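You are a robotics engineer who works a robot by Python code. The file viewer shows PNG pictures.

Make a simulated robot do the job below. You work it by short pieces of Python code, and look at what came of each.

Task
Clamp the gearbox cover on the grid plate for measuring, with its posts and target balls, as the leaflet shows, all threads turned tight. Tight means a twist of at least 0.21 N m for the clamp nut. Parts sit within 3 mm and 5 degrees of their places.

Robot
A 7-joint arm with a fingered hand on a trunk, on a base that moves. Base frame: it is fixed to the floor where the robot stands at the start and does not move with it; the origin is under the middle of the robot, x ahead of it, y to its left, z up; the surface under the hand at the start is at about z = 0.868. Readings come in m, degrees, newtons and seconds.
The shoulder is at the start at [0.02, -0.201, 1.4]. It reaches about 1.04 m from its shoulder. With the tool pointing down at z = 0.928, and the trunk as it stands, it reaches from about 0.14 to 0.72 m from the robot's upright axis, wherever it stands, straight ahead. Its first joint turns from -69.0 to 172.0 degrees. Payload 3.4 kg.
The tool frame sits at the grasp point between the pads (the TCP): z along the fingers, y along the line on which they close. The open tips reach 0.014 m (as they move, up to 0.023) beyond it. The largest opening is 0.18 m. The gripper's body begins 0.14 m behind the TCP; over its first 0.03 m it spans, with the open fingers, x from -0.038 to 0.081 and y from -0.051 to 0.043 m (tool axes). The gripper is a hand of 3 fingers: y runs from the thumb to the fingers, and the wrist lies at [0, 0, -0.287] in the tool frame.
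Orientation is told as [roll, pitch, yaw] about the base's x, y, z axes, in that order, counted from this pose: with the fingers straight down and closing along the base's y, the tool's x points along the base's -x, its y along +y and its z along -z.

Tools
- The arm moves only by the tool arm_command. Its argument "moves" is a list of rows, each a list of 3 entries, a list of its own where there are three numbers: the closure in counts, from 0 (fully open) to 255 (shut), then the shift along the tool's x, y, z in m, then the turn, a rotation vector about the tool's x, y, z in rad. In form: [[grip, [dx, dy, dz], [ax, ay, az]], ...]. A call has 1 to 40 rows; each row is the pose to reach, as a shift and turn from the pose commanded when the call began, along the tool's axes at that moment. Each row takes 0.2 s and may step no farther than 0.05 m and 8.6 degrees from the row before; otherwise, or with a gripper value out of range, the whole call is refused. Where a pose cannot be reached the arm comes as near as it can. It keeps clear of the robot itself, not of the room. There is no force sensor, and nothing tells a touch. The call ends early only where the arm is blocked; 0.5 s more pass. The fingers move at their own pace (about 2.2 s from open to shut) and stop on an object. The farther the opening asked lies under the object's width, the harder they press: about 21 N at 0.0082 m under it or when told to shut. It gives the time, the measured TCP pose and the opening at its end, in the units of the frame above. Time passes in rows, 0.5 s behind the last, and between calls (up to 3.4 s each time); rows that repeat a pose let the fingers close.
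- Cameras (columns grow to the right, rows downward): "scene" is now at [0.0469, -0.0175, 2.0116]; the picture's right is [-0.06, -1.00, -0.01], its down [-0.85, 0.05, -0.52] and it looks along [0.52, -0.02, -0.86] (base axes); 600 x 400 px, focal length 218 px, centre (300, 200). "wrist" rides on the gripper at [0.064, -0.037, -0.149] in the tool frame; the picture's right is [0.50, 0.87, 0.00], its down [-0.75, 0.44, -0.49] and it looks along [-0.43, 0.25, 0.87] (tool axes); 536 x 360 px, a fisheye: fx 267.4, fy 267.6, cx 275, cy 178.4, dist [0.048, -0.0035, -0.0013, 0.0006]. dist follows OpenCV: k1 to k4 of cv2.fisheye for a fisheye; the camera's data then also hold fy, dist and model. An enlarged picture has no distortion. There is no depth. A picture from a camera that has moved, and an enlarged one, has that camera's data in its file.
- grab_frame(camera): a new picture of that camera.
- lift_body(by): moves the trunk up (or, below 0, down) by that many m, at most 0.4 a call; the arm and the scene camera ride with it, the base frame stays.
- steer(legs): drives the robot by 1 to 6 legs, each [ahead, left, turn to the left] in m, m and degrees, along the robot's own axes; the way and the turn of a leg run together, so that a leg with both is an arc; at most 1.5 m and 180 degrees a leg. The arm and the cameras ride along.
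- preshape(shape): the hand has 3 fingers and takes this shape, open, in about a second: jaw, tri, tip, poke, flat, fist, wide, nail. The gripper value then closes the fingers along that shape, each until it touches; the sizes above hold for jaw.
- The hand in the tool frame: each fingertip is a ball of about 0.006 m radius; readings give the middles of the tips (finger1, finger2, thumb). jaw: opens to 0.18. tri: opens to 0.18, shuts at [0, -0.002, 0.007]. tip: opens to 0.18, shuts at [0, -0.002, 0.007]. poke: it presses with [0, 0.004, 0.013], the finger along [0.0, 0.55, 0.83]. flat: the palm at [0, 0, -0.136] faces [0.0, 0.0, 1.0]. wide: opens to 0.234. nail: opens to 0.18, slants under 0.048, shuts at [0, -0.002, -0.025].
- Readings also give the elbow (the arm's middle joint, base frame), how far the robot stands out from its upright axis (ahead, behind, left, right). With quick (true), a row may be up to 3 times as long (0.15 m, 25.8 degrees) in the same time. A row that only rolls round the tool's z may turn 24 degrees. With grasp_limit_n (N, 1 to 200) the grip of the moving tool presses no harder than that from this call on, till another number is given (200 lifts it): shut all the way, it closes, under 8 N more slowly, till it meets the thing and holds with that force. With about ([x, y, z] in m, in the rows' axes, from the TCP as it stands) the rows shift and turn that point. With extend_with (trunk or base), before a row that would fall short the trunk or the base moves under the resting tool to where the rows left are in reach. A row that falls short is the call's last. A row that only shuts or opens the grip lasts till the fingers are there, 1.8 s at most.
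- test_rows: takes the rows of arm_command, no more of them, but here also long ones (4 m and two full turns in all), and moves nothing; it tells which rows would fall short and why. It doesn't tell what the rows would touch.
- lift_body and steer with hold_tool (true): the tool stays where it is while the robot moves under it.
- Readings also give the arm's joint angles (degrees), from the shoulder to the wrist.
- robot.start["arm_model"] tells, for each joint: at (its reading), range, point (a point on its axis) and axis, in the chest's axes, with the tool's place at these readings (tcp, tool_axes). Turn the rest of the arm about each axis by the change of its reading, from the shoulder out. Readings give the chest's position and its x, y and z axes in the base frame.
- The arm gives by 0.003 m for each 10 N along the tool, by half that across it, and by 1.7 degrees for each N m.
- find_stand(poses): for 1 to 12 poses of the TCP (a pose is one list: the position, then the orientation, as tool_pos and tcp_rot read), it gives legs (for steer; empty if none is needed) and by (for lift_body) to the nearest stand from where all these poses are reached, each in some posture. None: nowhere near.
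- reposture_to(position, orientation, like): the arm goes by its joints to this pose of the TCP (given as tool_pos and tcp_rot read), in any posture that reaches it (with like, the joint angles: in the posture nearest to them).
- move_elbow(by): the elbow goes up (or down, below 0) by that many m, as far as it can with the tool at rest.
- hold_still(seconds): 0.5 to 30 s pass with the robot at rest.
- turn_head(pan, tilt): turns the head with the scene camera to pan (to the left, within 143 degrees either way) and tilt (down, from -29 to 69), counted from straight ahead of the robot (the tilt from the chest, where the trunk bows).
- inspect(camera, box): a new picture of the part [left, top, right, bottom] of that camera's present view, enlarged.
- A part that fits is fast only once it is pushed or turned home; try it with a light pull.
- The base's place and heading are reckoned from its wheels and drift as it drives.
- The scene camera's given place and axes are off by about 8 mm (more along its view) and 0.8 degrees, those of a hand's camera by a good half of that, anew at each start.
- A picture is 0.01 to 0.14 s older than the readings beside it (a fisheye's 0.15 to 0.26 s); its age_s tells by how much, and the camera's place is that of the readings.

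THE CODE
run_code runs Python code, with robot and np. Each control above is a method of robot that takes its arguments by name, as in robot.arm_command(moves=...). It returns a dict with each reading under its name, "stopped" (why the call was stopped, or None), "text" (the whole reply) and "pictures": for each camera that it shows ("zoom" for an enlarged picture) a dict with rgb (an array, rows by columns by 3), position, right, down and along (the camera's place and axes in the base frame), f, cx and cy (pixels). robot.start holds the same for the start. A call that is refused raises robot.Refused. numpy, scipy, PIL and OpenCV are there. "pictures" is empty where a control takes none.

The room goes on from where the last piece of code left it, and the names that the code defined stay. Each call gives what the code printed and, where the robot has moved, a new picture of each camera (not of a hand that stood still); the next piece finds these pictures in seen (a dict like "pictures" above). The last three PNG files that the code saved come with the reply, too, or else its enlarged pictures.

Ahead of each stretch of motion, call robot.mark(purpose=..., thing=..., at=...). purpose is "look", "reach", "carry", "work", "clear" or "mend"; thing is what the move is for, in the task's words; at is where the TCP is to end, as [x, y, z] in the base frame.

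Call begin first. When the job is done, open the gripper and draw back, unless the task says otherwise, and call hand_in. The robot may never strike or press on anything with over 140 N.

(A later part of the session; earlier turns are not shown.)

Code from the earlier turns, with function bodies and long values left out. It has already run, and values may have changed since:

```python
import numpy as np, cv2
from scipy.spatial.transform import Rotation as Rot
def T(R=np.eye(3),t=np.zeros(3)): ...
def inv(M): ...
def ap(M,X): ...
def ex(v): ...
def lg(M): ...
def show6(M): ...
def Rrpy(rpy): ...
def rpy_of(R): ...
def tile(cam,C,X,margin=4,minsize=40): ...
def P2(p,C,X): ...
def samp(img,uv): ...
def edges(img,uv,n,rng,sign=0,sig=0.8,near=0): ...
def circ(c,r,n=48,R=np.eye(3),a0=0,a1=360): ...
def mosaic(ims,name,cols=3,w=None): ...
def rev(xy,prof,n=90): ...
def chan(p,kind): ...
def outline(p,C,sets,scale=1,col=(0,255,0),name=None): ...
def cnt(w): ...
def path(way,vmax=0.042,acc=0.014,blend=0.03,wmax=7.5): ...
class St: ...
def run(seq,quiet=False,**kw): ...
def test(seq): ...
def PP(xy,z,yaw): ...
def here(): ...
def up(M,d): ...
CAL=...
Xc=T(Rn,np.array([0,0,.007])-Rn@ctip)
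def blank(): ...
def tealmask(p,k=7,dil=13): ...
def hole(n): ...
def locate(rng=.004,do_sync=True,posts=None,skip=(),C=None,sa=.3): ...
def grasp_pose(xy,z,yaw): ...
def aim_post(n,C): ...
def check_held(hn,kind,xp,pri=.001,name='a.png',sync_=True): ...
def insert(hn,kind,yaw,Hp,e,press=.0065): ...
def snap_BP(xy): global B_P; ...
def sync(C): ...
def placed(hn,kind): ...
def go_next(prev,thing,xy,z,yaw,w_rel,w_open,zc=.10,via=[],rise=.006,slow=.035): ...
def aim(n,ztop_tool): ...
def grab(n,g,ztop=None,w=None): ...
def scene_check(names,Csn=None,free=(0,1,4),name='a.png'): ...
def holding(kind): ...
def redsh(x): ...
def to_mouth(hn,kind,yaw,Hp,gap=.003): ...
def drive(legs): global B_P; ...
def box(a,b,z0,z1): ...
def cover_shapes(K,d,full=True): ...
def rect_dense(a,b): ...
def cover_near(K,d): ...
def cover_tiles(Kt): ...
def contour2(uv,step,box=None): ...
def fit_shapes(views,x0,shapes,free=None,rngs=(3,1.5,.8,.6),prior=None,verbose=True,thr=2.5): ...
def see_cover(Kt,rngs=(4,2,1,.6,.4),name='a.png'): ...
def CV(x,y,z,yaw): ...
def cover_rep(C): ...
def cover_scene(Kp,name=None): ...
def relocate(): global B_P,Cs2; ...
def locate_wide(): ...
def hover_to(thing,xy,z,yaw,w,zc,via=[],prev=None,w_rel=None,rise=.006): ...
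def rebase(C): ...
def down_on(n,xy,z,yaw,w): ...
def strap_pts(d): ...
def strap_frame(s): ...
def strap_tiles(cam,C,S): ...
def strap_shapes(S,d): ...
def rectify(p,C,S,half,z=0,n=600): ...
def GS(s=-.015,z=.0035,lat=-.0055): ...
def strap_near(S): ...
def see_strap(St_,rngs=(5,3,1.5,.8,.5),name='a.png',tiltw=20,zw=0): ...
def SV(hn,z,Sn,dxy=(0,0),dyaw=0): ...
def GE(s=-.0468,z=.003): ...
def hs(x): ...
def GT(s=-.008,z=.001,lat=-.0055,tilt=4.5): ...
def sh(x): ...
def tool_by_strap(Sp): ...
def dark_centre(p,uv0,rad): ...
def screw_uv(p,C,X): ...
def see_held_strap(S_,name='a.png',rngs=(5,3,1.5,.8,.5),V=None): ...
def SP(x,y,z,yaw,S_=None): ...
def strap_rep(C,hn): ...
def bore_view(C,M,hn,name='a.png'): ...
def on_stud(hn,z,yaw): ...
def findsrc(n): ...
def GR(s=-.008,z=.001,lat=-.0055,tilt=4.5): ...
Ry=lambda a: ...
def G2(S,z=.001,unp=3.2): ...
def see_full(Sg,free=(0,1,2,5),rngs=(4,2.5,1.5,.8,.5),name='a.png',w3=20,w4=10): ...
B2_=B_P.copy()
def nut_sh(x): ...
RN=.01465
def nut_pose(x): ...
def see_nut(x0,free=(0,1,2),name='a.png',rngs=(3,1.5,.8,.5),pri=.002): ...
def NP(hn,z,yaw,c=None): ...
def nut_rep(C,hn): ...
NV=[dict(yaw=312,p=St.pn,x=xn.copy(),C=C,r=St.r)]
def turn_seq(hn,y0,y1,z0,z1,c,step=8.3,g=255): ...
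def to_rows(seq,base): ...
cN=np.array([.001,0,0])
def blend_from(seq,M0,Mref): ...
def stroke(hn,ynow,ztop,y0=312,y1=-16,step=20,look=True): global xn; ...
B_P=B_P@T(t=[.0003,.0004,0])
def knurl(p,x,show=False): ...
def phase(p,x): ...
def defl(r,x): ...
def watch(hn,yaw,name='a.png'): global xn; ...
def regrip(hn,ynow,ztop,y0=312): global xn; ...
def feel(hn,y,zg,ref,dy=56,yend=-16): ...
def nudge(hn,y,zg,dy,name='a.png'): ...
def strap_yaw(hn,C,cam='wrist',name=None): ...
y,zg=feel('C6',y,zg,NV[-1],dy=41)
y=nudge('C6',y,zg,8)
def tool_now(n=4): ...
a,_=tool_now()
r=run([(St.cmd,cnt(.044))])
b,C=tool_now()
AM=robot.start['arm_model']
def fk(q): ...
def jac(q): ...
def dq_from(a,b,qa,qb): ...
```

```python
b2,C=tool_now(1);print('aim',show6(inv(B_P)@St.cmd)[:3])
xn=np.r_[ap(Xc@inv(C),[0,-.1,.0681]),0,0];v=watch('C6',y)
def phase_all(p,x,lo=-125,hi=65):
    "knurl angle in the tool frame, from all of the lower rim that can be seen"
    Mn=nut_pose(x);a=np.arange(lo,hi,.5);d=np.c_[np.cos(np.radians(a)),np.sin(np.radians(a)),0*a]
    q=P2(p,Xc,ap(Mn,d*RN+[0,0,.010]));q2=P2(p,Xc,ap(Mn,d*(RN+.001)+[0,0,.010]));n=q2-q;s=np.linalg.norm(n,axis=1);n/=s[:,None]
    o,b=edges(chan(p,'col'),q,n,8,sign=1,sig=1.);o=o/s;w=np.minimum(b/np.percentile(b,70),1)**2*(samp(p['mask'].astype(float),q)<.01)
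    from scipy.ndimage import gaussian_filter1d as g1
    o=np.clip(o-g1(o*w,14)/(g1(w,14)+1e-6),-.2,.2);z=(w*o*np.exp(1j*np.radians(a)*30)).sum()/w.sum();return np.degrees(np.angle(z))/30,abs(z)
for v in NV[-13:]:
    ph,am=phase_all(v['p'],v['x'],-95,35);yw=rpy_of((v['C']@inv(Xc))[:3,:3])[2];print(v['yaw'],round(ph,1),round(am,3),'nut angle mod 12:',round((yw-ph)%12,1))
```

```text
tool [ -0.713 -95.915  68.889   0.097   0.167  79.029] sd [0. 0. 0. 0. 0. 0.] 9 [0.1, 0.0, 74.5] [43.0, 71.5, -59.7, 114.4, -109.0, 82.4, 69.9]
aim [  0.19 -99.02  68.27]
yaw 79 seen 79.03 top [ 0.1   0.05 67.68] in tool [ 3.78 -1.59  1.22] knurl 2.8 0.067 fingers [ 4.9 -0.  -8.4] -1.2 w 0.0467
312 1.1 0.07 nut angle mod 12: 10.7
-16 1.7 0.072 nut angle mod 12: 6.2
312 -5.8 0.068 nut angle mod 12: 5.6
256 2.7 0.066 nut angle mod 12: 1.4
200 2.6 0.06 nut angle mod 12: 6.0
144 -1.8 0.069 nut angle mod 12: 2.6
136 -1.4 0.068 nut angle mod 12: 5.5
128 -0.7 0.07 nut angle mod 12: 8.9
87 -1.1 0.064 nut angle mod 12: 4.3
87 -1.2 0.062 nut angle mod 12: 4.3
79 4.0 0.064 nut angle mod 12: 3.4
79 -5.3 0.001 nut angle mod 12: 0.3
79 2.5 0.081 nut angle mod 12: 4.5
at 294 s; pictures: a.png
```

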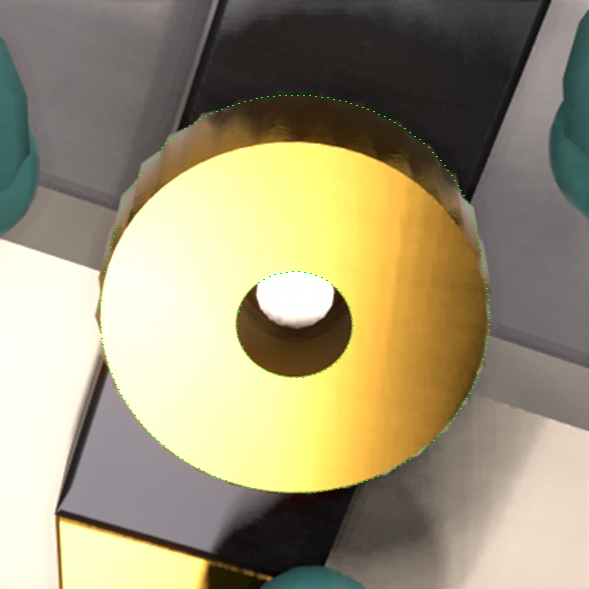

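```python
def nut_angle(v):
    ph,am=phase_all(v['p'],v['x'],-95,35);yw=rpy_of((v['C']@inv(Xc))[:3,:3])[2];print('   nut angle mod 12:',round((yw-ph)%12,1),round(am,3),'q7+yaw',round(v['r']['joint angles'][6]+v['yaw'],1));return (yw-ph)%12
G=NP('C6',zg,y,cN)
robot.mark(purpose='work',thing='clamp nut',at=G[:3,3].tolist())
r=run([(G@T(t=[.0005,0,0]),cnt(.044)),(G,cnt(.044)),(G,255)]);xn=np.array([.001,0,.0004,0,0]);v=watch('C6',y,'b.png');nut_angle(v)
for k in range(3):
    y=nudge('C6',y,zg,8);nut_angle(NV[-1])
```

```text
t 295.8 rows 3 pos [0.4326, -0.2082, 0.953] rot [0.1, 0.0, 74.5] grip 0.0259 err(tool mm,deg) [ 0.83 -0.96 -2.82 -0.1   0.   -0.05] q [42.9, 71.6, -59.7, 114.3, -109.0, 82.3, 69.9]
yaw 79 seen 78.98 top [-0.28  0.73 65.63] in tool [2.37 0.26 2.4 ] knurl -0.1 0.027 fingers [ 3.9  6.6 -5.7] 1.6 w 0.0259
   nut angle mod 12: 9.1 0.035 q7+yaw 148.9
yaw 71 seen 71.23 top [-0.23  0.78 65.61] in tool [2.99 0.02 2.34] knurl -0.1 0.08 fingers [-4.4 -0.9 -7.7] -4.3 w 0.0255
   knurl change -0.0 of 8
   nut angle mod 12: 10.1 0.031 q7+yaw 148.5
yaw 63 seen 63.65 top [ 0.12  0.82 66.23] in tool [ 4.47 -1.82  1.59] knurl 2.4 0.063 fingers [ 20.5  -4.6 -12.7] 1.1 w 0.0263
   knurl change 2.5 of 8
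   nut angle mod 12: 1.4 0.016 q7+yaw 148.1
yaw 55 seen 55.66 top [ 0.09  0.96 65.19] in tool [ 5.17 -2.39  2.98] knurl -2.2 0.05 fingers [ 14.2  -6.8 -15.5] -2.7 w 0.0263
   knurl change -4.6 of 8
   nut angle mod 12: 7.5 0.023 q7+yaw 147.8
at 299 s; pictures: scene, wrist, b.png, a.png
```

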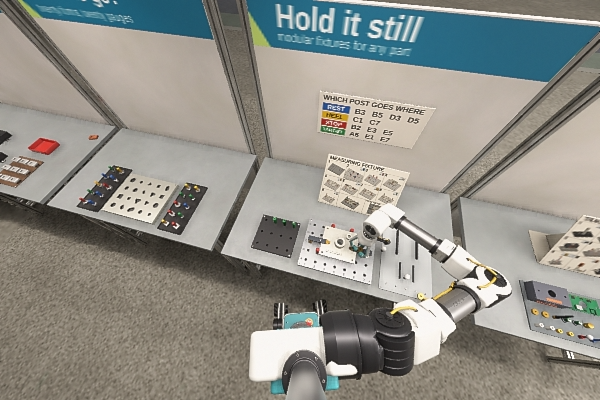

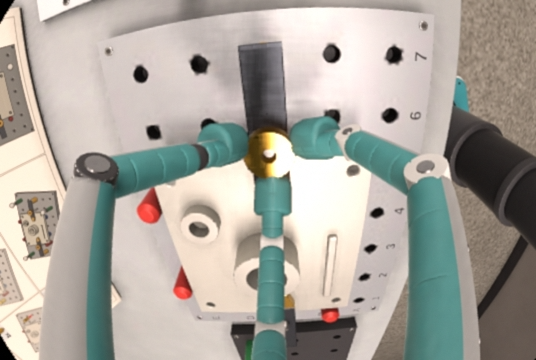

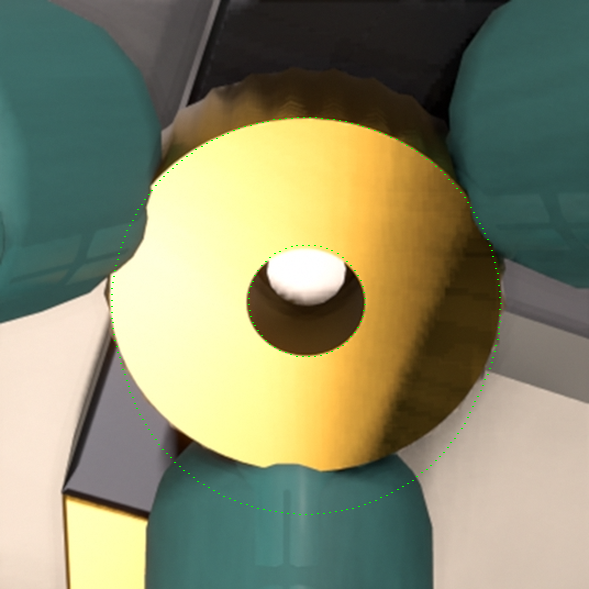

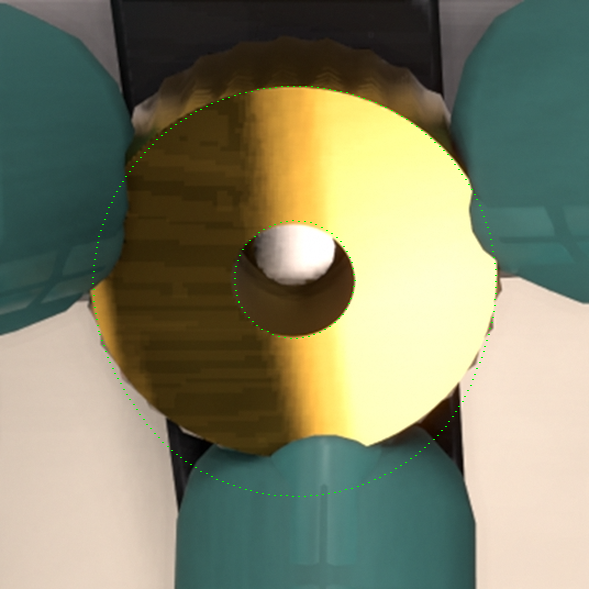

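```python
def refit(v,hn,ztop=.0681,name=None):
    Mt=v['C']@inv(Xc);x0=np.r_[ap(inv(Mt),[*hole(hn)[:2],ztop]),-.008,-.012]
    body=rev([0,0],[(RN,.010),(RN,.0005),(RN-.0003,0)],72);ho=circ([0,0,0],.00435,48)
    sh=lambda x:[(ap(nut_pose(x),body),'col'),(ap(nut_pose(x),ho),'col')]
    v['x']=fit_shapes([(v['p'],Xc)],x0,sh,free=(0,1),rngs=(.8,.5),verbose=False)
    return outline(v['p'],Xc,sh(v['x']),scale=.7)
ims=[]
for v in NV[-9:]:
    ims.append(refit(v,'C6'));print(v['yaw'],(v['x'][:3]*1e3).round(1),defl(v['r'],v['x']),rpy_of((v['C']@inv(Xc))[:3,:3]).round(2),end='');nut_angle(v)
mosaic(ims[-6:],'a.png',cols=3)
```

```text
87 [-1.8  1.2 -0.3] [-28.8 -14.5   7.1] [-0.13  0.31 87.16]   nut angle mod 12: 4.7 0.063 q7+yaw 149.0
87 [-1.8  1.2 -0.3] [-28.7 -14.5   7.1] [-0.13  0.31 87.16]   nut angle mod 12: 4.7 0.061 q7+yaw 149.0
79 [-1.7  0.9 -0.4] [-33.7 -15.    6.8] [-0.09  0.38 79.43]   nut angle mod 12: 3.9 0.063 q7+yaw 148.6
79 [ 3.9 -1.7  0.8] [ 5.3 -0.  -8.8] [ 0.08  0.15 79.03]   nut angle mod 12: 4.8 0.08 q7+yaw 148.9
79 [ 3.9 -1.7  0.8] [ 5.3 -0.  -8.8] [ 0.08  0.15 79.03]   nut angle mod 12: 4.7 0.08 q7+yaw 148.9
79 [ 3.2 -0.2 -0.1] [ 6.8  6.2 -8.5] [ 0.03  0.11 78.98]   nut angle mod 12: 4.4 0.073 q7+yaw 148.9
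71 [ 3.8 -0.5 -0.2] [ -1.6  -0.9 -10.6] [ 0.17  0.01 71.23]   nut angle mod 12: 4.5 0.074 q7+yaw 148.5
63 [ 5.4 -2.3 -0.3] [ 23.9  -4.1 -16.1] [ 0.25 -0.19 63.65]   nut angle mod 12: 3.8 0.079 q7+yaw 148.1
55 [ 6.2 -3.   0.1] [ 18.   -6.5 -19.4] [ 0.42 -0.06 55.66]   nut angle mod 12: 3.6 0.078 q7+yaw 147.8
at 299 s; pictures: a.png
```

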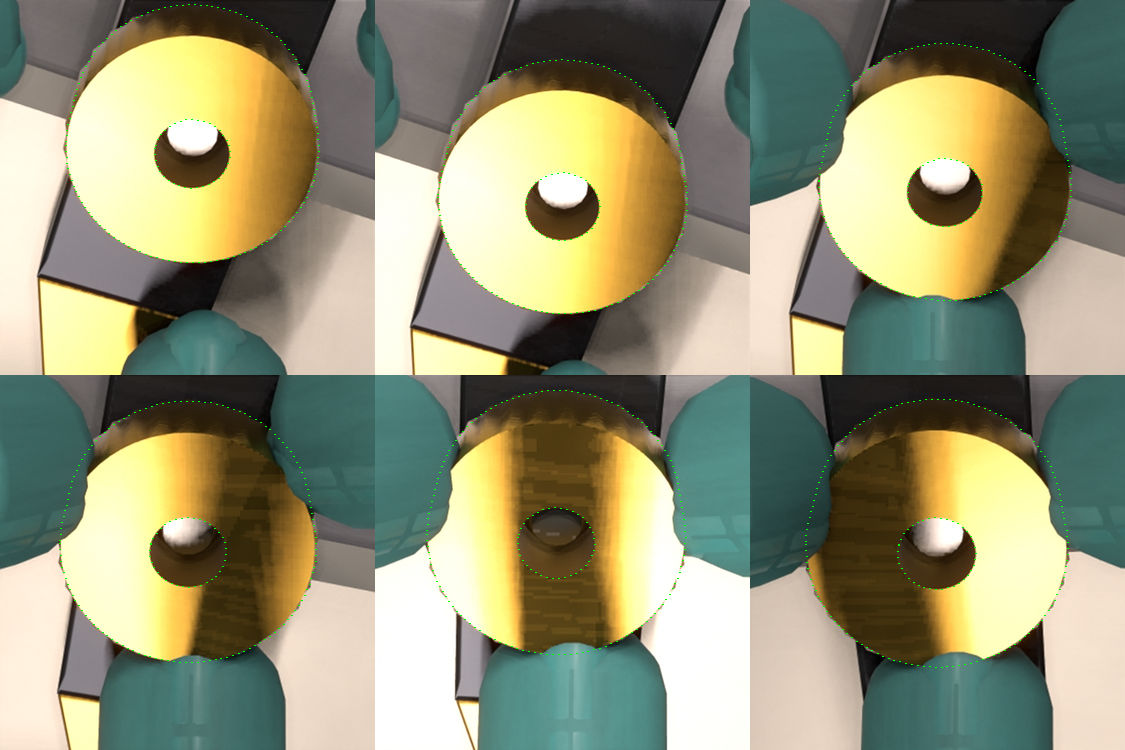

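```python
a,_=tool_now(1);qa=St.r['joint angles']
robot.mark(purpose='clear',thing='clamp nut',at=up(St.cmd,.04)[:3,3].tolist())
r=run([(St.cmd,cnt(.046))],quiet=True)
b,C=tool_now(1);dq_from(a,b,qa,St.r['joint angles'])
strap_yaw('C6',C)
B_C6=B_P.copy()
N2=np.array([-.1282,-.4171]);M0_=St.cmd.copy();B_P=B2_.copy()
seq=path([here(),(up(M0_,.016),cnt(.046),.015,0),(up(M0_,.04),cnt(.046),None,.02),(grasp_pose(N2,.095,190),cnt(.041),None,.03),(grasp_pose(N2,.034,210),cnt(.041),.025)])
t=test(seq);assert 'every row' in t['text']
robot.mark(purpose='reach',thing='clamp nut',at=grasp_pose(N2,.002,210)[:3,3].tolist())
r=run(seq);print(r['fingertips'])
C=locate(do_sync=False)
Mt=C@inv(Xc) if C is not None else inv(B_P)@St.cmd
xn=see_nut([*ap(inv(Mt),[*N2,0.0]),0,0],rngs=(6,4,2,1,.5),pri=.004)
print('nut in plate',ap(Mt,xn[:3])*1e3)
```

```text
tool [  1.068 -93.427  68.18    0.424  -0.053  55.659] sd [0. 0. 0. 0. 0. 0.] 11 [0.4, 0.0, 51.1] [41.4, 71.3, -57.8, 114.0, -108.8, 82.5, 92.8]
tool [ -0.651 -97.549  68.705   0.412   0.275  54.872] sd [0. 0. 0. 0. 0. 0.] 10 [0.3, 0.3, 50.5] [41.4, 71.4, -57.8, 114.1, -108.8, 82.8, 93.4]
dx [ 4.37 -0.9  -0.54  0.01  0.32  0.79] by readings [ 2.09 -0.14 -0.34  0.06  0.31  0.57] dq [-0.06  0.29  0.    0.1   0.08  0.3   0.65]
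   strap C6 [  0.15 -99.63  54.1    0.     0.    90.34]
27 rows: every row is in reach
fingertips at the last pose, as now bent (base frame): [[0.307, -0.518, 0.91], [0.261, -0.541, 0.909], [0.265, -0.49, 0.91]]
t 307.1 rows 27 pos [0.2784, -0.517, 0.9169] rot [-0.2, -0.4, -154.8] grip 0.0399 err(tool mm,deg) [-1.45  1.5  -2.08  0.2  -0.4   0.25] q [37.5, 113.5, -92.2, 108.4, -84.5, 36.0, -109.1]
[[0.0235, 0.0134, 0.008], [-0.0229, 0.0131, 0.0072], [0.0004, -0.0267, 0.0069]]
only 0 landmarks
 fit [ 2.87  1.83 33.5   0.    0.  ] [(184, 0.05), (53, 0.03)]
nut top in tool [ 2.87  1.83 33.5 ] tilt [0. 0.]
nut in plate [-124.9616 -417.5744    0.4991]
at 307 s; pictures: scene, wrist, a.png
```

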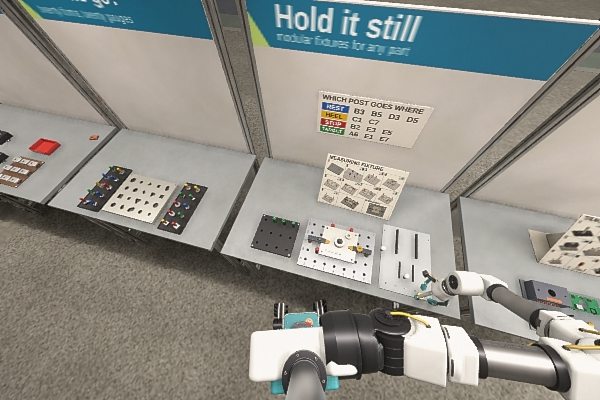

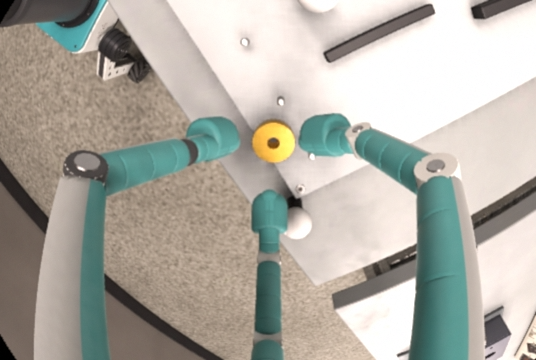

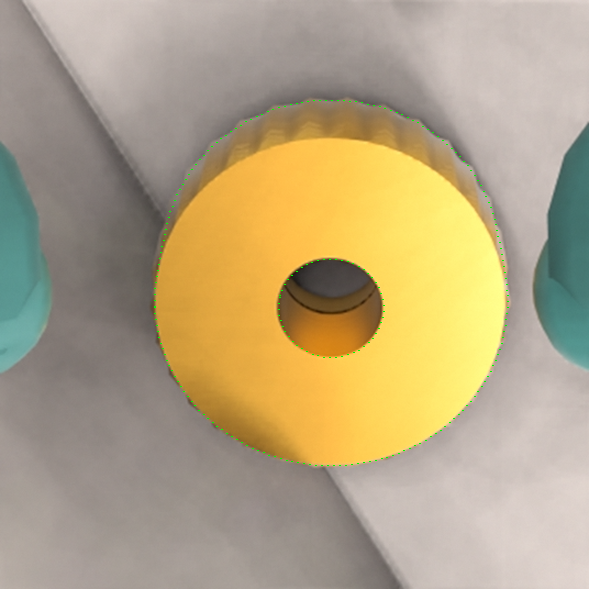

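```python
G=St.cmd@T(t=xn[:3]-[.0005,0,.0006])
G=T(PP([0,0],0,210)[:3,:3],G[:3,3])
r=run([(up(G,d),cnt(.041)) for d in (.028,.018,.009,.003,0)]);print(r['fingertips'])
xn=see_nut([.0005,0,.0006,0,0],rngs=(4,2,1,.5),pri=.003)
```

```text
t 308.5 rows 5 pos [0.28, -0.5169, 0.8845] rot [-0.2, -0.4, -154.9] grip 0.0399 err(tool mm,deg) [-2.33  0.26 -2.58  0.2  -0.4   0.35] q [36.5, 109.2, -94.0, 105.3, -85.9, 33.0, -107.6]
[[0.0235, 0.0134, 0.008], [-0.0229, 0.0131, 0.0072], [0.0004, -0.0267, 0.0069]]
 fit [0.43 0.59 1.9  0.   0.  ] [(189, 0.07), (52, 0.03)]
nut top in tool [0.43 0.59 1.9 ] tilt [0. 0.]
at 308 s; pictures: scene, wrist, a.png
```

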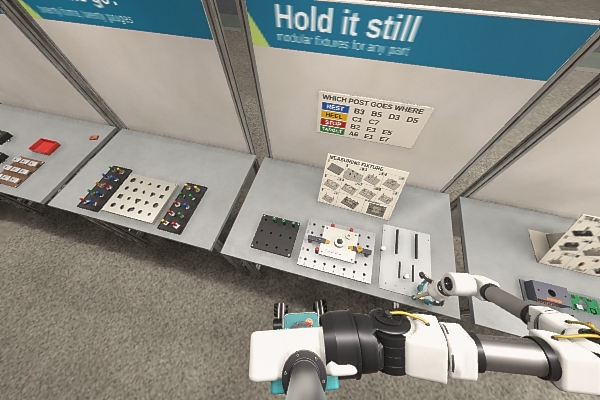

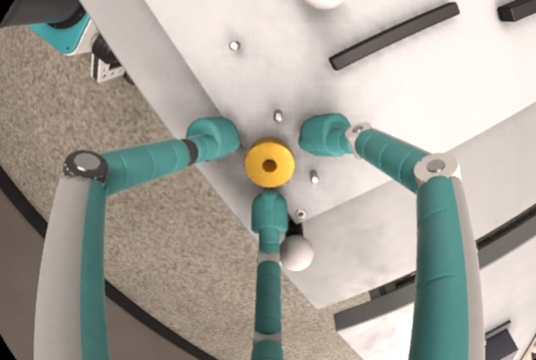

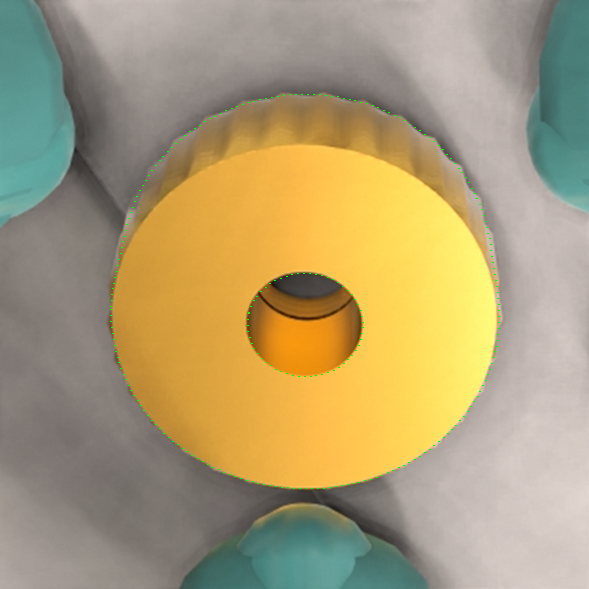

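```python
G=up(St.cmd,-.0007)
r=run([(G,cnt(.041)),(G,255)]);print(r['fingertips'])
robot.mark(purpose='carry',thing='clamp nut',at=PP(hole('C2'),.072,332)[:3,3].tolist())
r=run([(up(G,d),255) for d in (.003,.009,.019,.033)]);print(r['fingertips'])
xn=see_nut([.001,.001,.0005,0,0],free=range(5),pri=.002)
```

```text
t 310.0 rows 2 pos [0.2797, -0.5177, 0.8837] rot [-0.2, -0.4, -154.9] grip 0.0254 err(tool mm,deg) [-2.94  0.86 -2.48  0.2  -0.4   0.35] q [36.4, 109.0, -94.1, 105.0, -85.9, 32.9, -107.7]
[[0.0154, 0.0083, 0.0065], [-0.0156, 0.0099, 0.0069], [-0.0003, -0.0172, 0.0061]]
t 311.4 rows 4 pos [0.2798, -0.5168, 0.9161] rot [-0.2, -0.4, -154.8] grip 0.0264 err(tool mm,deg) [-2.46  0.09 -1.88  0.2  -0.4   0.25] q [38.2, 113.5, -92.3, 108.3, -84.6, 36.6, -109.1]
[[0.013, 0.0089, 0.0058], [-0.0172, 0.009, 0.0066], [-0.0002, -0.018, 0.0067]]
 fit [-0.7   0.31 -1.22 21.26 -3.04] [(99, 0.07), (52, 0.02)]
nut top in tool [-0.7   0.31 -1.22] tilt [ 1.22 -0.17]
at 311 s; pictures: scene, wrist, a.png
```

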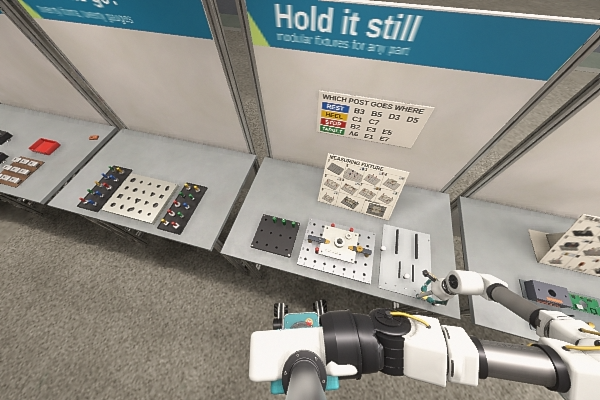

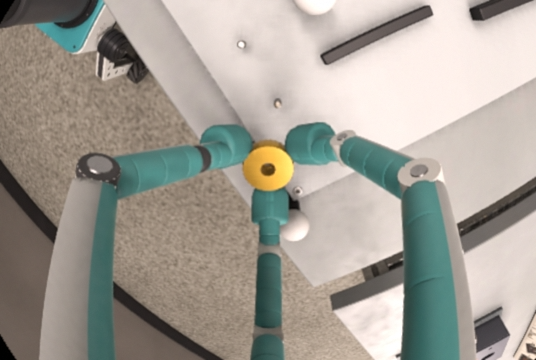

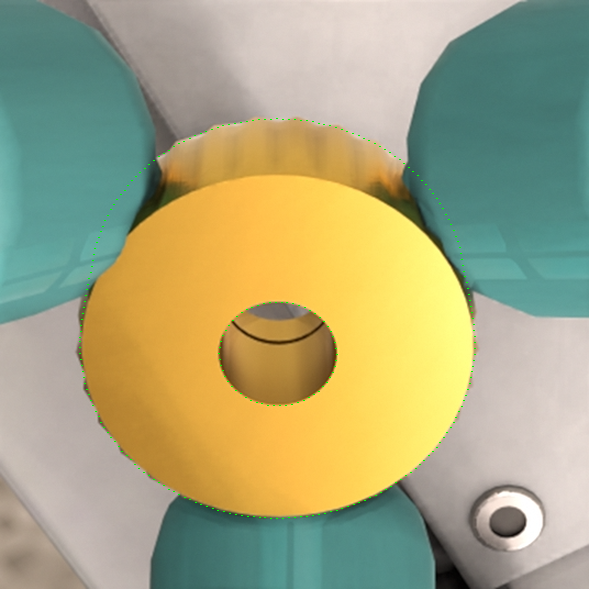

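```python
B_n2=B_P.copy();snap_BP(hole('C2')[:2]);print(show6(inv(B_C6)@B_P))
M1=NP('C2',.105,222);M1[:2,3]=St.cmd[:2,3]+B_P[:2,:2]@[.005,.02]
way=[here(),(M1,255,None,.04),(NP('C2',.103,328),255,None,.014),(NP('C2',.082,331),255,.010)]
seq=path(way,vmax=.040,acc=.010)
t=test(seq);assert 'every row' in t['text']
r=run(seq);print(r['fingertips']);print([l for l in r['text'].split('\n') if 'allow' in l])
C=locate();xn=see_nut(xn,free=range(5),pri=.001)
M,e=nut_rep(C,'C2')
```

```text
[ 0.91 -1.59  0.17  0.    0.    0.  ]
22 rows: every row is in reach
fingertips at the last pose, as now bent (base frame): [[0.441, 0.003, 0.958], [0.466, -0.014, 0.957], [0.437, -0.027, 0.958]]
t 317.4 rows 22 pos [0.4466, -0.0113, 0.9643] rot [0.0, 0.1, -33.7] grip 0.0265 err(tool mm,deg) [ 0.21 -1.38 -1.44 -0.    0.1   0.15] q [56.9, 42.6, -68.9, 105.8, -113.8, 93.9, -164.3]
[[0.0134, 0.0082, 0.0057], [-0.0163, 0.0095, 0.007], [-0.0002, -0.018, 0.0067]]
["joints allow a turn about the tool's z of: [350.0, -10.0]"]
15 of 15 marks  worst 0.09 | tool in plate [-0.43 99.48 80.25] [ -0.01   0.07 -29.23] aim was off by [ 0.33 -0.59 -0.53]
 fit [-0.74 -0.9  -1.22  5.63  4.82] [(96, 0.04), (52, 0.01)]
nut top in tool [-0.74 -0.9  -1.22] tilt [0.32 0.28]
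nut mouth vs stud [-0.33 -1.69 68.27] top [-0.22 -1.66 81.47] tilt [-0.47 -0.13]
at 317 s; pictures: scene, wrist, a.png
```

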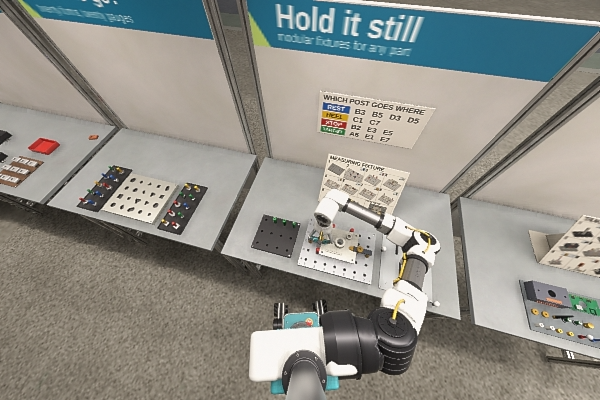

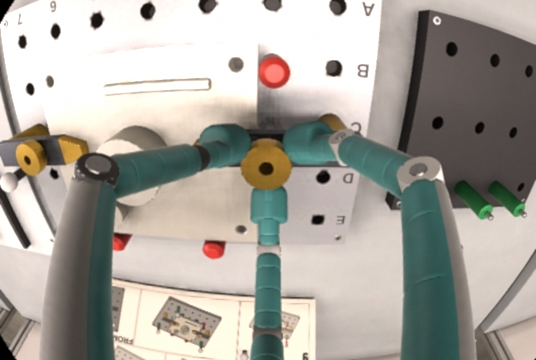

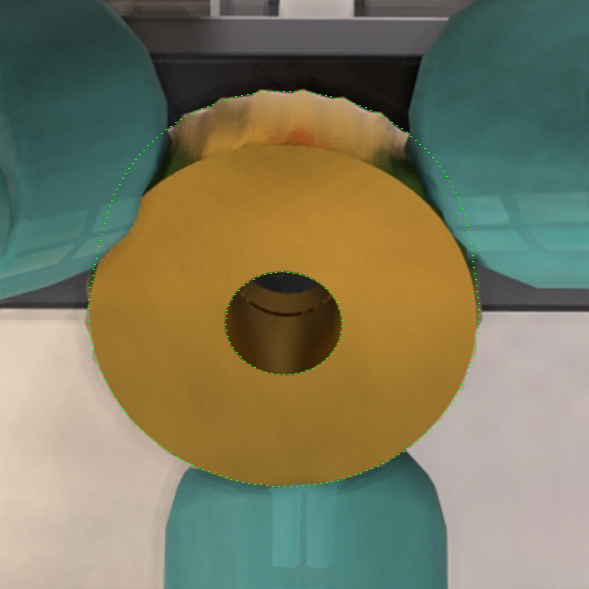

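```python
xa=xn[:3]+[0,-.0003,0]
r=run([(NP('C2',z,331,xa),255) for z in (.080,.078,.0765)],quiet=True)
C=locate(do_sync=False);xn=see_nut(xn,free=range(5),pri=.001);M,e=nut_rep(C,'C2')
if np.hypot(*e[:2])<.0013:
    B_P=B_P@T(t=[-e[0]*.6,-e[1]*.6,0]);dz=M[2,3]-.0765
    r=run([(NP('C2',z-dz*.5,331,xa),255) for z in (.0745,.0725,.071)]);print(r['fingertips'])
    C=locate(do_sync=False);xn=see_nut(xn,free=range(5),pri=.001);M,e=nut_rep(C,'C2')
```

```text
15 of 15 marks  worst 0.1 | tool in plate [ -0.06 101.69  76.71] [ -0.03   0.1  -29.22] aim [ -0.06 101.41  75.28]
 fit [-0.67 -0.73 -1.2  10.7   0.53] [(96, 0.04), (52, 0.01)]
nut top in tool [-0.67 -0.73 -1.2 ] tilt [0.61 0.03]
nut mouth vs stud [ 0.07  0.61 64.71] top [ 0.17  0.73 77.91] tilt [-0.43 -0.49]
t 319.9 rows 3 pos [0.4464, -0.0104, 0.9549] rot [0.0, 0.0, -33.7] grip 0.0271 err(tool mm,deg) [ 0.4  -2.26 -3.21  0.    0.    0.15] q [56.3, 42.3, -69.4, 105.0, -114.5, 93.0, -164.6]
[[0.0145, 0.0071, 0.0068], [-0.0163, 0.0095, 0.007], [-0.0002, -0.018, 0.0067]]
15 of 15 marks  worst 0.08 | tool in plate [  0.   101.16  71.28] [  0.04   0.05 -29.24] aim [ -0.06 101.41  69.08]
 fit [ -0.49  -1.09  -1.86  -1.61 -12.56] [(98, 0.05), (52, 0.02)]
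nut top in tool [-0.49 -1.09 -1.86] tilt [-0.09 -0.72]
nut mouth vs stud [ 0.05 -0.08 59.93] top [-0.1  -0.03 73.13] tilt [ 0.65 -0.21]
at 320 s; pictures: scene, wrist, a.png
```

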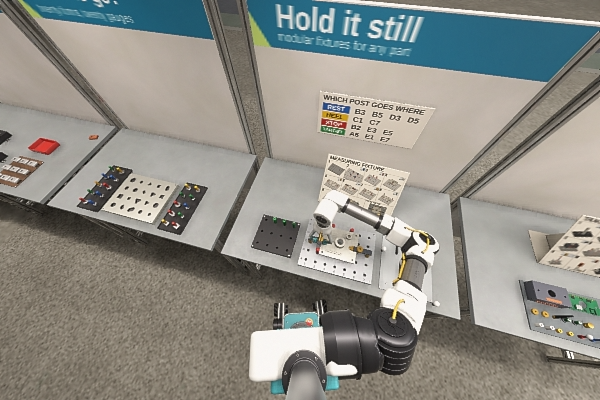

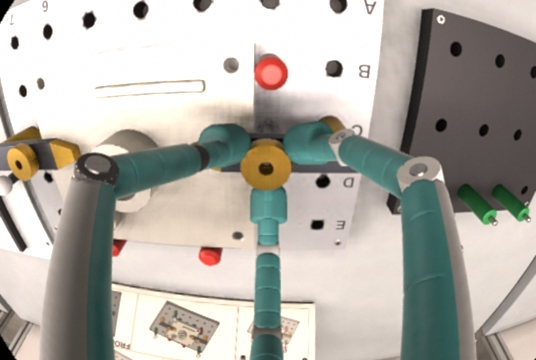

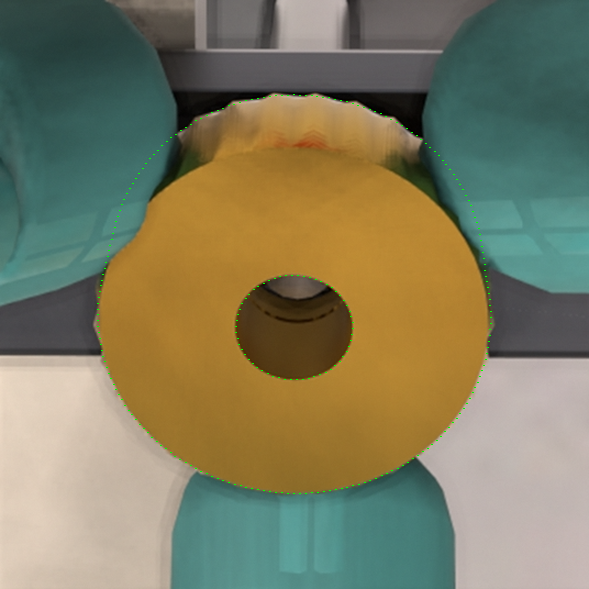

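```python
cN=np.array([xn[0],xn[1]-.0002,0]);zc0=(inv(B_P)@St.cmd)[2,3]
NV1=NV;NV=[]
seq=turn_seq('C2',331,271,zc0+.0004,zc0+.0004,cN,step=12)[:-1];y_=331-60*(4.5/5)
seq=turn_seq('C2',331,3,zc0+.0005,zc0,cN,step=16)
t=test(seq);assert 'every row' in t['text']
robot.mark(purpose='work',thing='clamp nut',at=seq[-1][0][:3,3].tolist())
r=run(seq);print([l for l in r['text'].split('\n') if 'allow' in l]);v=watch('C2',3)
strap_yaw('C2',v['C'])
```

```text
22 rows: every row is in reach
fingertips at the last pose, as now bent (base frame): [[0.433, -0.003, 0.946], [0.463, -0.002, 0.946], [0.446, -0.028, 0.947]]
t 324.9 rows 22 pos [0.4449, -0.0099, 0.9546] rot [0.2, 0.2, -1.6] grip 0.0271 err(tool mm,deg) [ 2.55 -1.12 -2.91 -0.2   0.2   0.05] q [41.5, 37.0, -49.3, 106.2, -124.7, 104.6, 156.4]
["joints allow a turn about the tool's z of: [20.0, -340.0]"]
yaw 3 seen 3.15 top [-0.09 -0.12 71.98] in tool [-0.41 -1.52 -1.58] knurl 0.5 0.066 fingers [ 0.  -0.8 -1.6] -0.8 w 0.0271
   strap C2 [  0.52 100.06  54.1    0.     0.   -89.55]
at 325 s; pictures: scene, wrist, a.png
```

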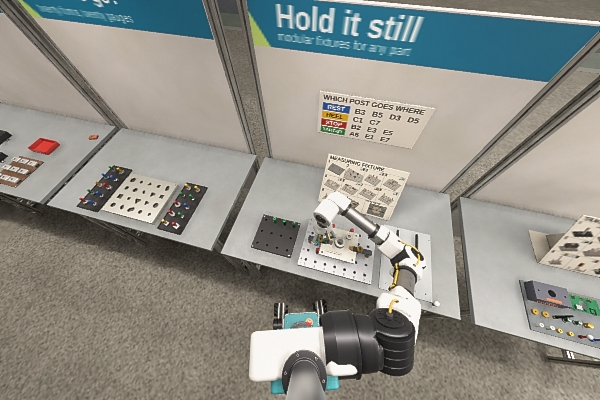

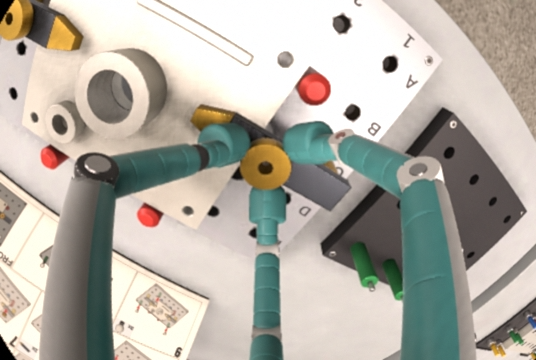

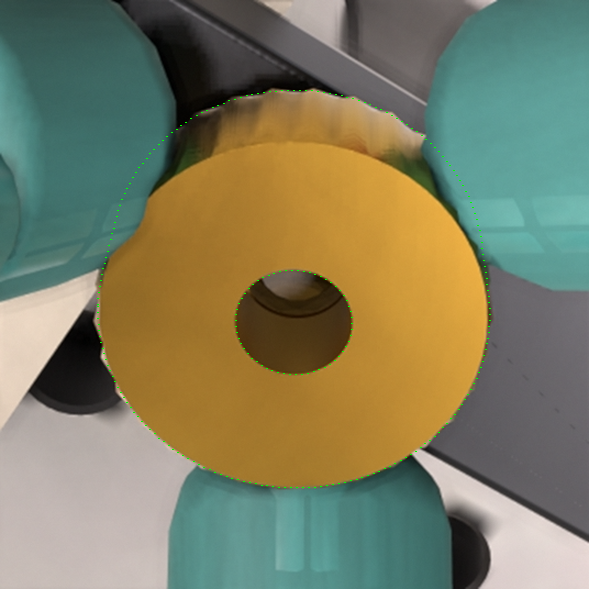

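```python
cN=np.array([.0005,0,0]);B_P=B_P@T(t=[0,0,.0003])
def stroke2(hn,ynow,ztop,y0,y1,step=20):
    global xn
    zg=ztop+.0006;go=cnt(.041)
    back=blend_from(turn_seq(hn,ynow,y0,zg,zg,cN,step=23,g=go),St.cmd,NP(hn,zg,ynow,cN))
    fwd=turn_seq(hn,y0,y1,zg,zg-.00125*(y0-y1)/360,cN,step=step)
    t=test(back);assert 'every row' in t['text']
    robot.mark(purpose='work',thing='clamp nut',at=fwd[-1][0][:3,3].tolist())
    r=run([(St.cmd,go)]+back+[(back[-1][0],255)]+fwd);assert not r['stopped']
    xn=np.array([.0005,0,.0005,0,0]);return watch(hn,y1)
for k in range(3):
    z0=NV[-1]['z'];v=stroke2('C2',3,z0,331,3)
    if not(.0008<z0-v['z']<.0015 and -.002<xn[2]<.0025 and np.hypot(*xn[:2])<.003): print('check');break
    B_P=B_P@T(t=[0,0,(xn[2]-.0006)*-.5])
strap_yaw('C2',v['C'])
```

```text
16 rows: every row is in reach
fingertips at the last pose, as now bent (base frame): [[0.439, 0.002, 0.95], [0.465, -0.014, 0.951], [0.437, -0.028, 0.951]]
t 334.7 rows 36 pos [0.4451, -0.0107, 0.9554] rot [0.1, 0.2, -1.5] grip 0.027 err(tool mm,deg) [ 3.32 -0.63 -1.05 -0.1   0.2  -0.05] q [42.0, 37.3, -49.7, 106.1, -124.1, 104.4, 156.5]
yaw 3 seen 4.21 top [ 0.04 -0.06 70.65] in tool [-0.88 -0.42  1.16] knurl 3.4 0.067 fingers [ 6.6 -1.8  2.5] 2.4 w 0.027
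16 rows: every row is in reach
fingertips at the last pose, as now bent (base frame): [[0.441, 0.003, 0.949], [0.466, -0.013, 0.948], [0.437, -0.027, 0.949]]
t 344.1 rows 36 pos [0.4463, -0.0108, 0.9539] rot [-0.1, 0.3, -1.8] grip 0.0268 err(tool mm,deg) [ 2.12 -0.69 -1.15  0.1   0.3   0.25] q [42.1, 37.1, -50.1, 105.8, -124.3, 104.5, 156.8]
yaw 3 seen 3.03 top [-0.04 -0.1  69.63] in tool [-0.11 -0.61  0.8 ] knurl 4.9 0.066 fingers [4.4 1.1 0. ] 1.8 w 0.0268
16 rows: every row is in reach
fingertips at the last pose, as now bent (base frame): [[0.441, 0.003, 0.948], [0.465, -0.014, 0.947], [0.437, -0.027, 0.948]]
t 353.5 rows 36 pos [0.4469, -0.0121, 0.9526] rot [0.0, 0.3, -1.8] grip 0.0261 err(tool mm,deg) [ 1.48 -1.98 -0.98 -0.    0.3   0.25] q [42.1, 37.5, -50.4, 106.0, -124.2, 103.9, 157.0]
yaw 3 seen 3.67 top [ 0.03 -0.07 68.37] in tool [-0.6   0.09  0.45] knurl 4.8 0.065 fingers [ 0.9 -0.6  1.5] 0.6 w 0.0261
   strap C2 [  0.57 100.01  54.1    0.     0.   -89.5 ]
at 354 s; pictures: scene, wrist, a.png
```

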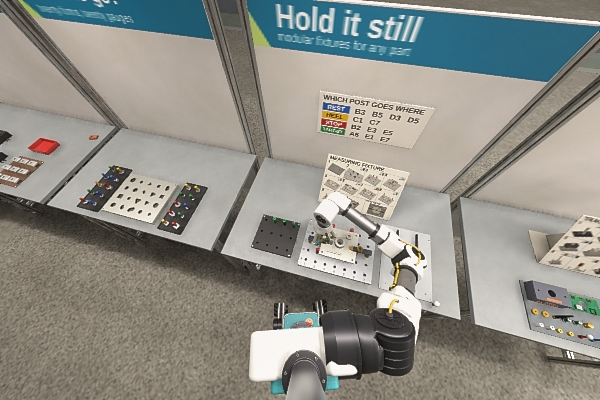

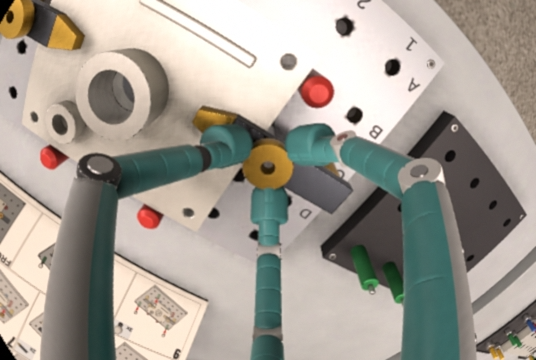

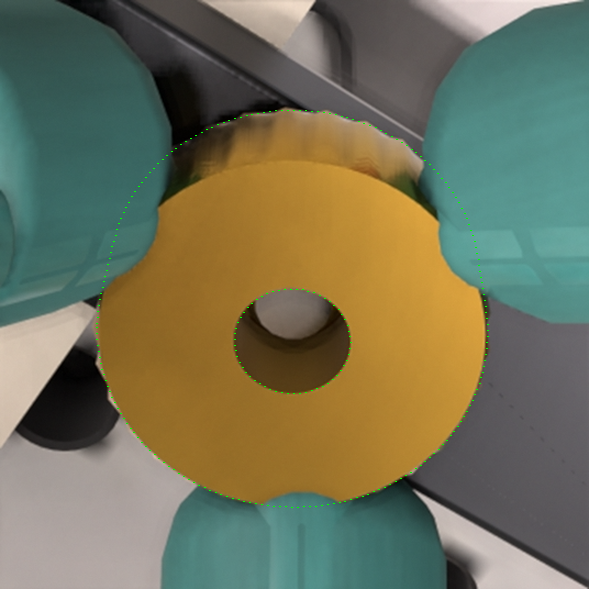

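```python
def watch2(hn,yaw,ztop=.0681,name='a.png'):
    import io,contextlib
    with contextlib.redirect_stdout(io.StringIO()): C=locate(do_sync=False,sa=3.)
    Mt=C@inv(Xc);x0=np.r_[ap(inv(Mt),[*hole(hn)[:2],ztop]),0,0]
    p=tealmask(tile('wrist',Xc,ap(nut_pose(x0),rev([0,0],[(.018,-.003),(.018,.013)],12))),7,19)
    v=dict(yaw=yaw,p=p,C=C,r=St.r);im=refit(v,hn,ztop)
    if name: im.save(name)
    ph,am=phase_all(p,v['x'],-95,35);yw=rpy_of(Mt[:3,:3])[2];v['ang']=(yw-ph)%12;v['ph']=ph;v['lag']=(yw-yaw+180)%360-180;v['d']=defl(St.r,v['x'])
    print('yaw',yaw,'wrist lag',round(v['lag'],2),'q7+yaw',round(St.r['joint angles'][6]+yaw,1),'in tool',(v['x'][:3]*1e3).round(1),'knurl in hand',round(ph,1),'nut angle',round(v['ang'],1),round(am,3),'fingers',v['d'])
    NV.append(v);return v
zg=.0684+.0004;go=cnt(.041)
back=blend_from(turn_seq('C2',3,300,zg,zg,cN,step=23,g=go),St.cmd,NP('C2',zg,3,cN))
fwd=turn_seq('C2',300,180,zg,zg-.0004,cN,step=20)
robot.mark(purpose='work',thing='clamp nut',at=fwd[-1][0][:3,3].tolist())
r=run([(St.cmd,go)]+back+[(back[-1][0],255)]+fwd);y=180;zg-=.0004
v=watch2('C2',y)
while y>20 and abs(v['d'].mean())<6:
    r=run(turn_seq('C2',y,y-30,zg,zg,cN,step=15),quiet=True);y-=30;v0=v;v=watch2('C2',y)
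    if abs((v['ph']-v0['ph']+6)%12-6)>4.5: break
```

```text
t 360.3 rows 23 pos [0.4472, -0.0117, 0.9525] rot [-0.2, -0.1, 175.4] grip 0.0244 err(tool mm,deg) [-0.11  1.6  -1.5   0.2  -0.1   0.05] q [60.3, 43.5, -74.9, 105.2, -112.2, 89.5, -12.3]
yaw 180 wrist lag 0.83 q7+yaw 167.7 in tool [1.9 0.3 0.6] knurl in hand -0.8 nut angle 1.6 0.069 fingers [ 3.2  1.  -6.4]
yaw 150 wrist lag 0.87 q7+yaw 166.6 in tool [1.8 0.4 0.6] knurl in hand -0.4 nut angle 7.3 0.067 fingers [ 2.8  1.  -6. ]
yaw 120 wrist lag 1.11 q7+yaw 165.6 in tool [2.4 0.1 0.5] knurl in hand -5.7 nut angle 6.8 0.07 fingers [-2.4 -5.8 -8.3]
at 362 s; pictures: scene, wrist, a.png
```

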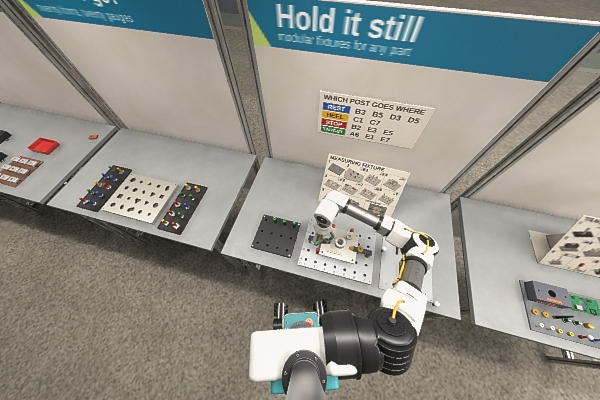

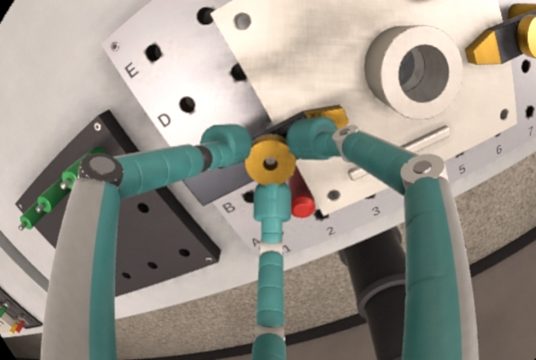

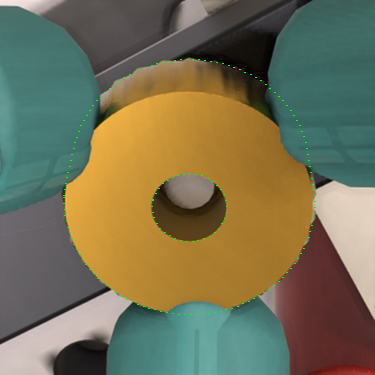

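```python
v=watch2('C2',y);still=0
for k in range(9):
    r=run([(NP('C2',zg,y-8,cN),255)],quiet=True);y-=8;v0=v;v=watch2('C2',y)
    adv=(v0['ang']-v['ang']+2)%12-2;print('    nut advanced',round(adv,1))
    still=still+1 if adv<2.2 else 0
    if still>=2 or np.hypot(*v['x'][:2])>.0075: break
strap_yaw('C2',v['C'])
```

```text
yaw 120 wrist lag 1.11 q7+yaw 165.6 in tool [2.4 0.1 0.5] knurl in hand -5.7 nut angle 6.8 0.07 fingers [-2.4 -5.8 -8.3]
yaw 112 wrist lag 1.04 q7+yaw 165.1 in tool [2.4 0.  0.6] knurl in hand -5.3 nut angle 10.3 0.072 fingers [-2.1 -0.5 -6.7]
    nut advanced 8.4
yaw 104 wrist lag 0.55 q7+yaw 164.7 in tool [ 2.4 -0.1  0.5] knurl in hand 5.8 nut angle 2.8 0.071 fingers [-1.7 -0.8 -6.8]
    nut advanced 7.6
yaw 96 wrist lag 0.69 q7+yaw 164.3 in tool [2.3 0.  0.5] knurl in hand 5.0 nut angle 7.7 0.056 fingers [-2.2 -0.1 -6.5]
    nut advanced 7.1
yaw 88 wrist lag 0.39 q7+yaw 164.1 in tool [-0.4 -0.4  0.3] knurl in hand -1.5 nut angle 5.9 0.069 fingers [-7.7 -1.4  2.2]
    nut advanced 1.7
yaw 80 wrist lag 0.69 q7+yaw 163.6 in tool [ 0.1 -0.6  0.2] knurl in hand 3.1 nut angle 5.6 0.066 fingers [-10.2 -10.    0.8]
    nut advanced 0.3
   strap C2 [ -0.64 100.29  54.1    0.     0.   -89.51]
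at 366 s; pictures: scene, wrist, a.png
```

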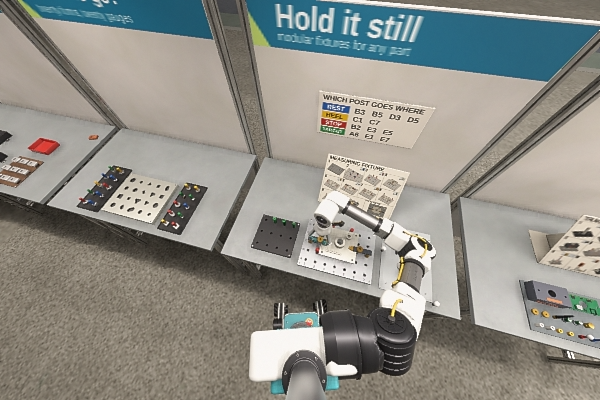

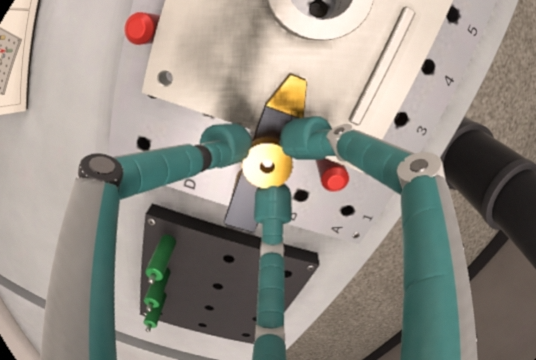

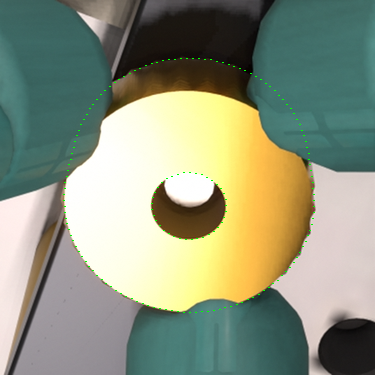

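```python
for k in range(2):
    r=run([(NP('C2',zg,y-8,cN),255)],quiet=True);y-=8;v0=v;v=watch2('C2',y)
    adv=(v0['ang']-v['ang']+2)%12-2;print('    nut advanced',round(adv,1))
    if np.hypot(*v['x'][:2])>.0065 or v['d'].min()<-30: break
a,_=tool_now(1);qa=St.r['joint angles']
```

```text
yaw 72 wrist lag 0.68 q7+yaw 163.4 in tool [-0.2 -0.9  0.4] knurl in hand 3.1 nut angle 9.6 0.063 fingers [ -4.1 -10.2   1.6]
    nut advanced 8.0
yaw 64 wrist lag 0.89 q7+yaw 162.8 in tool [-0.3 -1.   0.5] knurl in hand 1.6 nut angle 3.3 0.064 fingers [  0.9 -11.9   2.2]
    nut advanced 6.3
tool [-1.127 99.927 68.649  0.129  0.437 64.891] sd [0. 0. 0. 0. 0. 0.] 8 [0.2, 0.5, 60.2] [49.6, 40.3, -60.6, 105.1, -118.7, 98.5, 98.8]
at 368 s; pictures: scene, wrist, a.png
```

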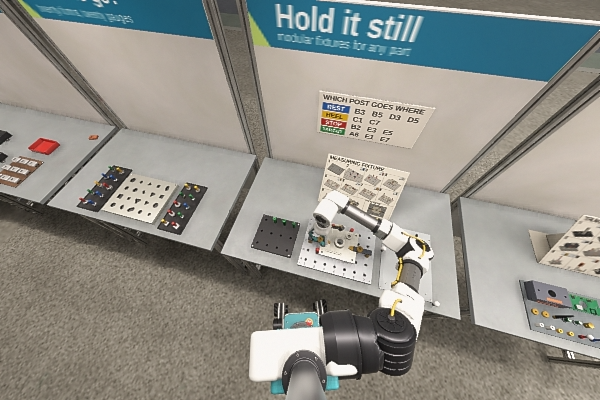

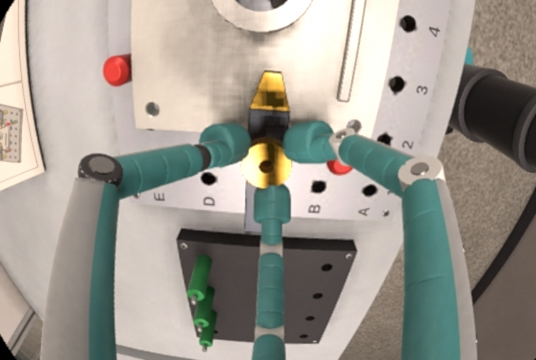

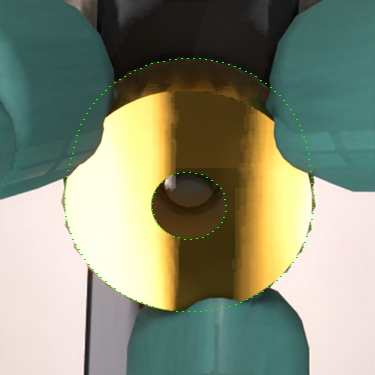

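```python
S=strap_yaw('C2',NV[-1]['C'],name='b.png');assert abs(show6(S)[5]+90)<2
still=0
for k in range(5):
    r=run([(NP('C2',zg,y-8,cN),255)],quiet=True);y-=8;v0=v;v=watch2('C2',y)
    adv=(v0['ang']-v['ang']+2)%12-2;print('    nut advanced',round(adv,1))
    still=still+1 if adv<2.2 else 0
    if still>=3 or np.hypot(*v['x'][:2])>.0065 or v['d'].min()<-30: break
a,_=tool_now(1);qa=St.r['joint angles']
S=strap_yaw('C2',NV[-1]['C'])
```

```text
strap C2 [  0.45  99.93  54.1    0.     0.   -89.74]
yaw 56 wrist lag 0.86 q7+yaw 162.6 in tool [-0.4 -1.3  0.6] knurl in hand -0.8 nut angle 9.6 0.063 fingers [  1.5 -12.5   2.6]
    nut advanced 5.7
yaw 48 wrist lag 1.12 q7+yaw 161.7 in tool [-0.7 -1.2  0.6] knurl in hand -4.6 nut angle 5.7 0.063 fingers [  0.6 -13.2   0.8]
    nut advanced 3.9
Traceback (most recent call last):
  File "code166", line 4, in <module>
    r=run([(NP('C2',zg,y-8,cN),255)],quiet=True);y-=8;v0=v;v=watch2('C2',y)
                                                             ~~~~~~^^^^^^^^
  File "code163", line 4, in watch2
    Mt=C@inv(Xc);x0=np.r_[ap(inv(Mt),[*hole(hn)[:2],ztop]),0,0]
       ~^~~~~~~~
ValueError: matmul: Input operand 0 does not have enough dimensions (has 0, gufunc core with signature (n?,k),(k,m?)->(n?,m?) requires 1)
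at 373 s; pictures: scene, wrist, b.png, a.png
```

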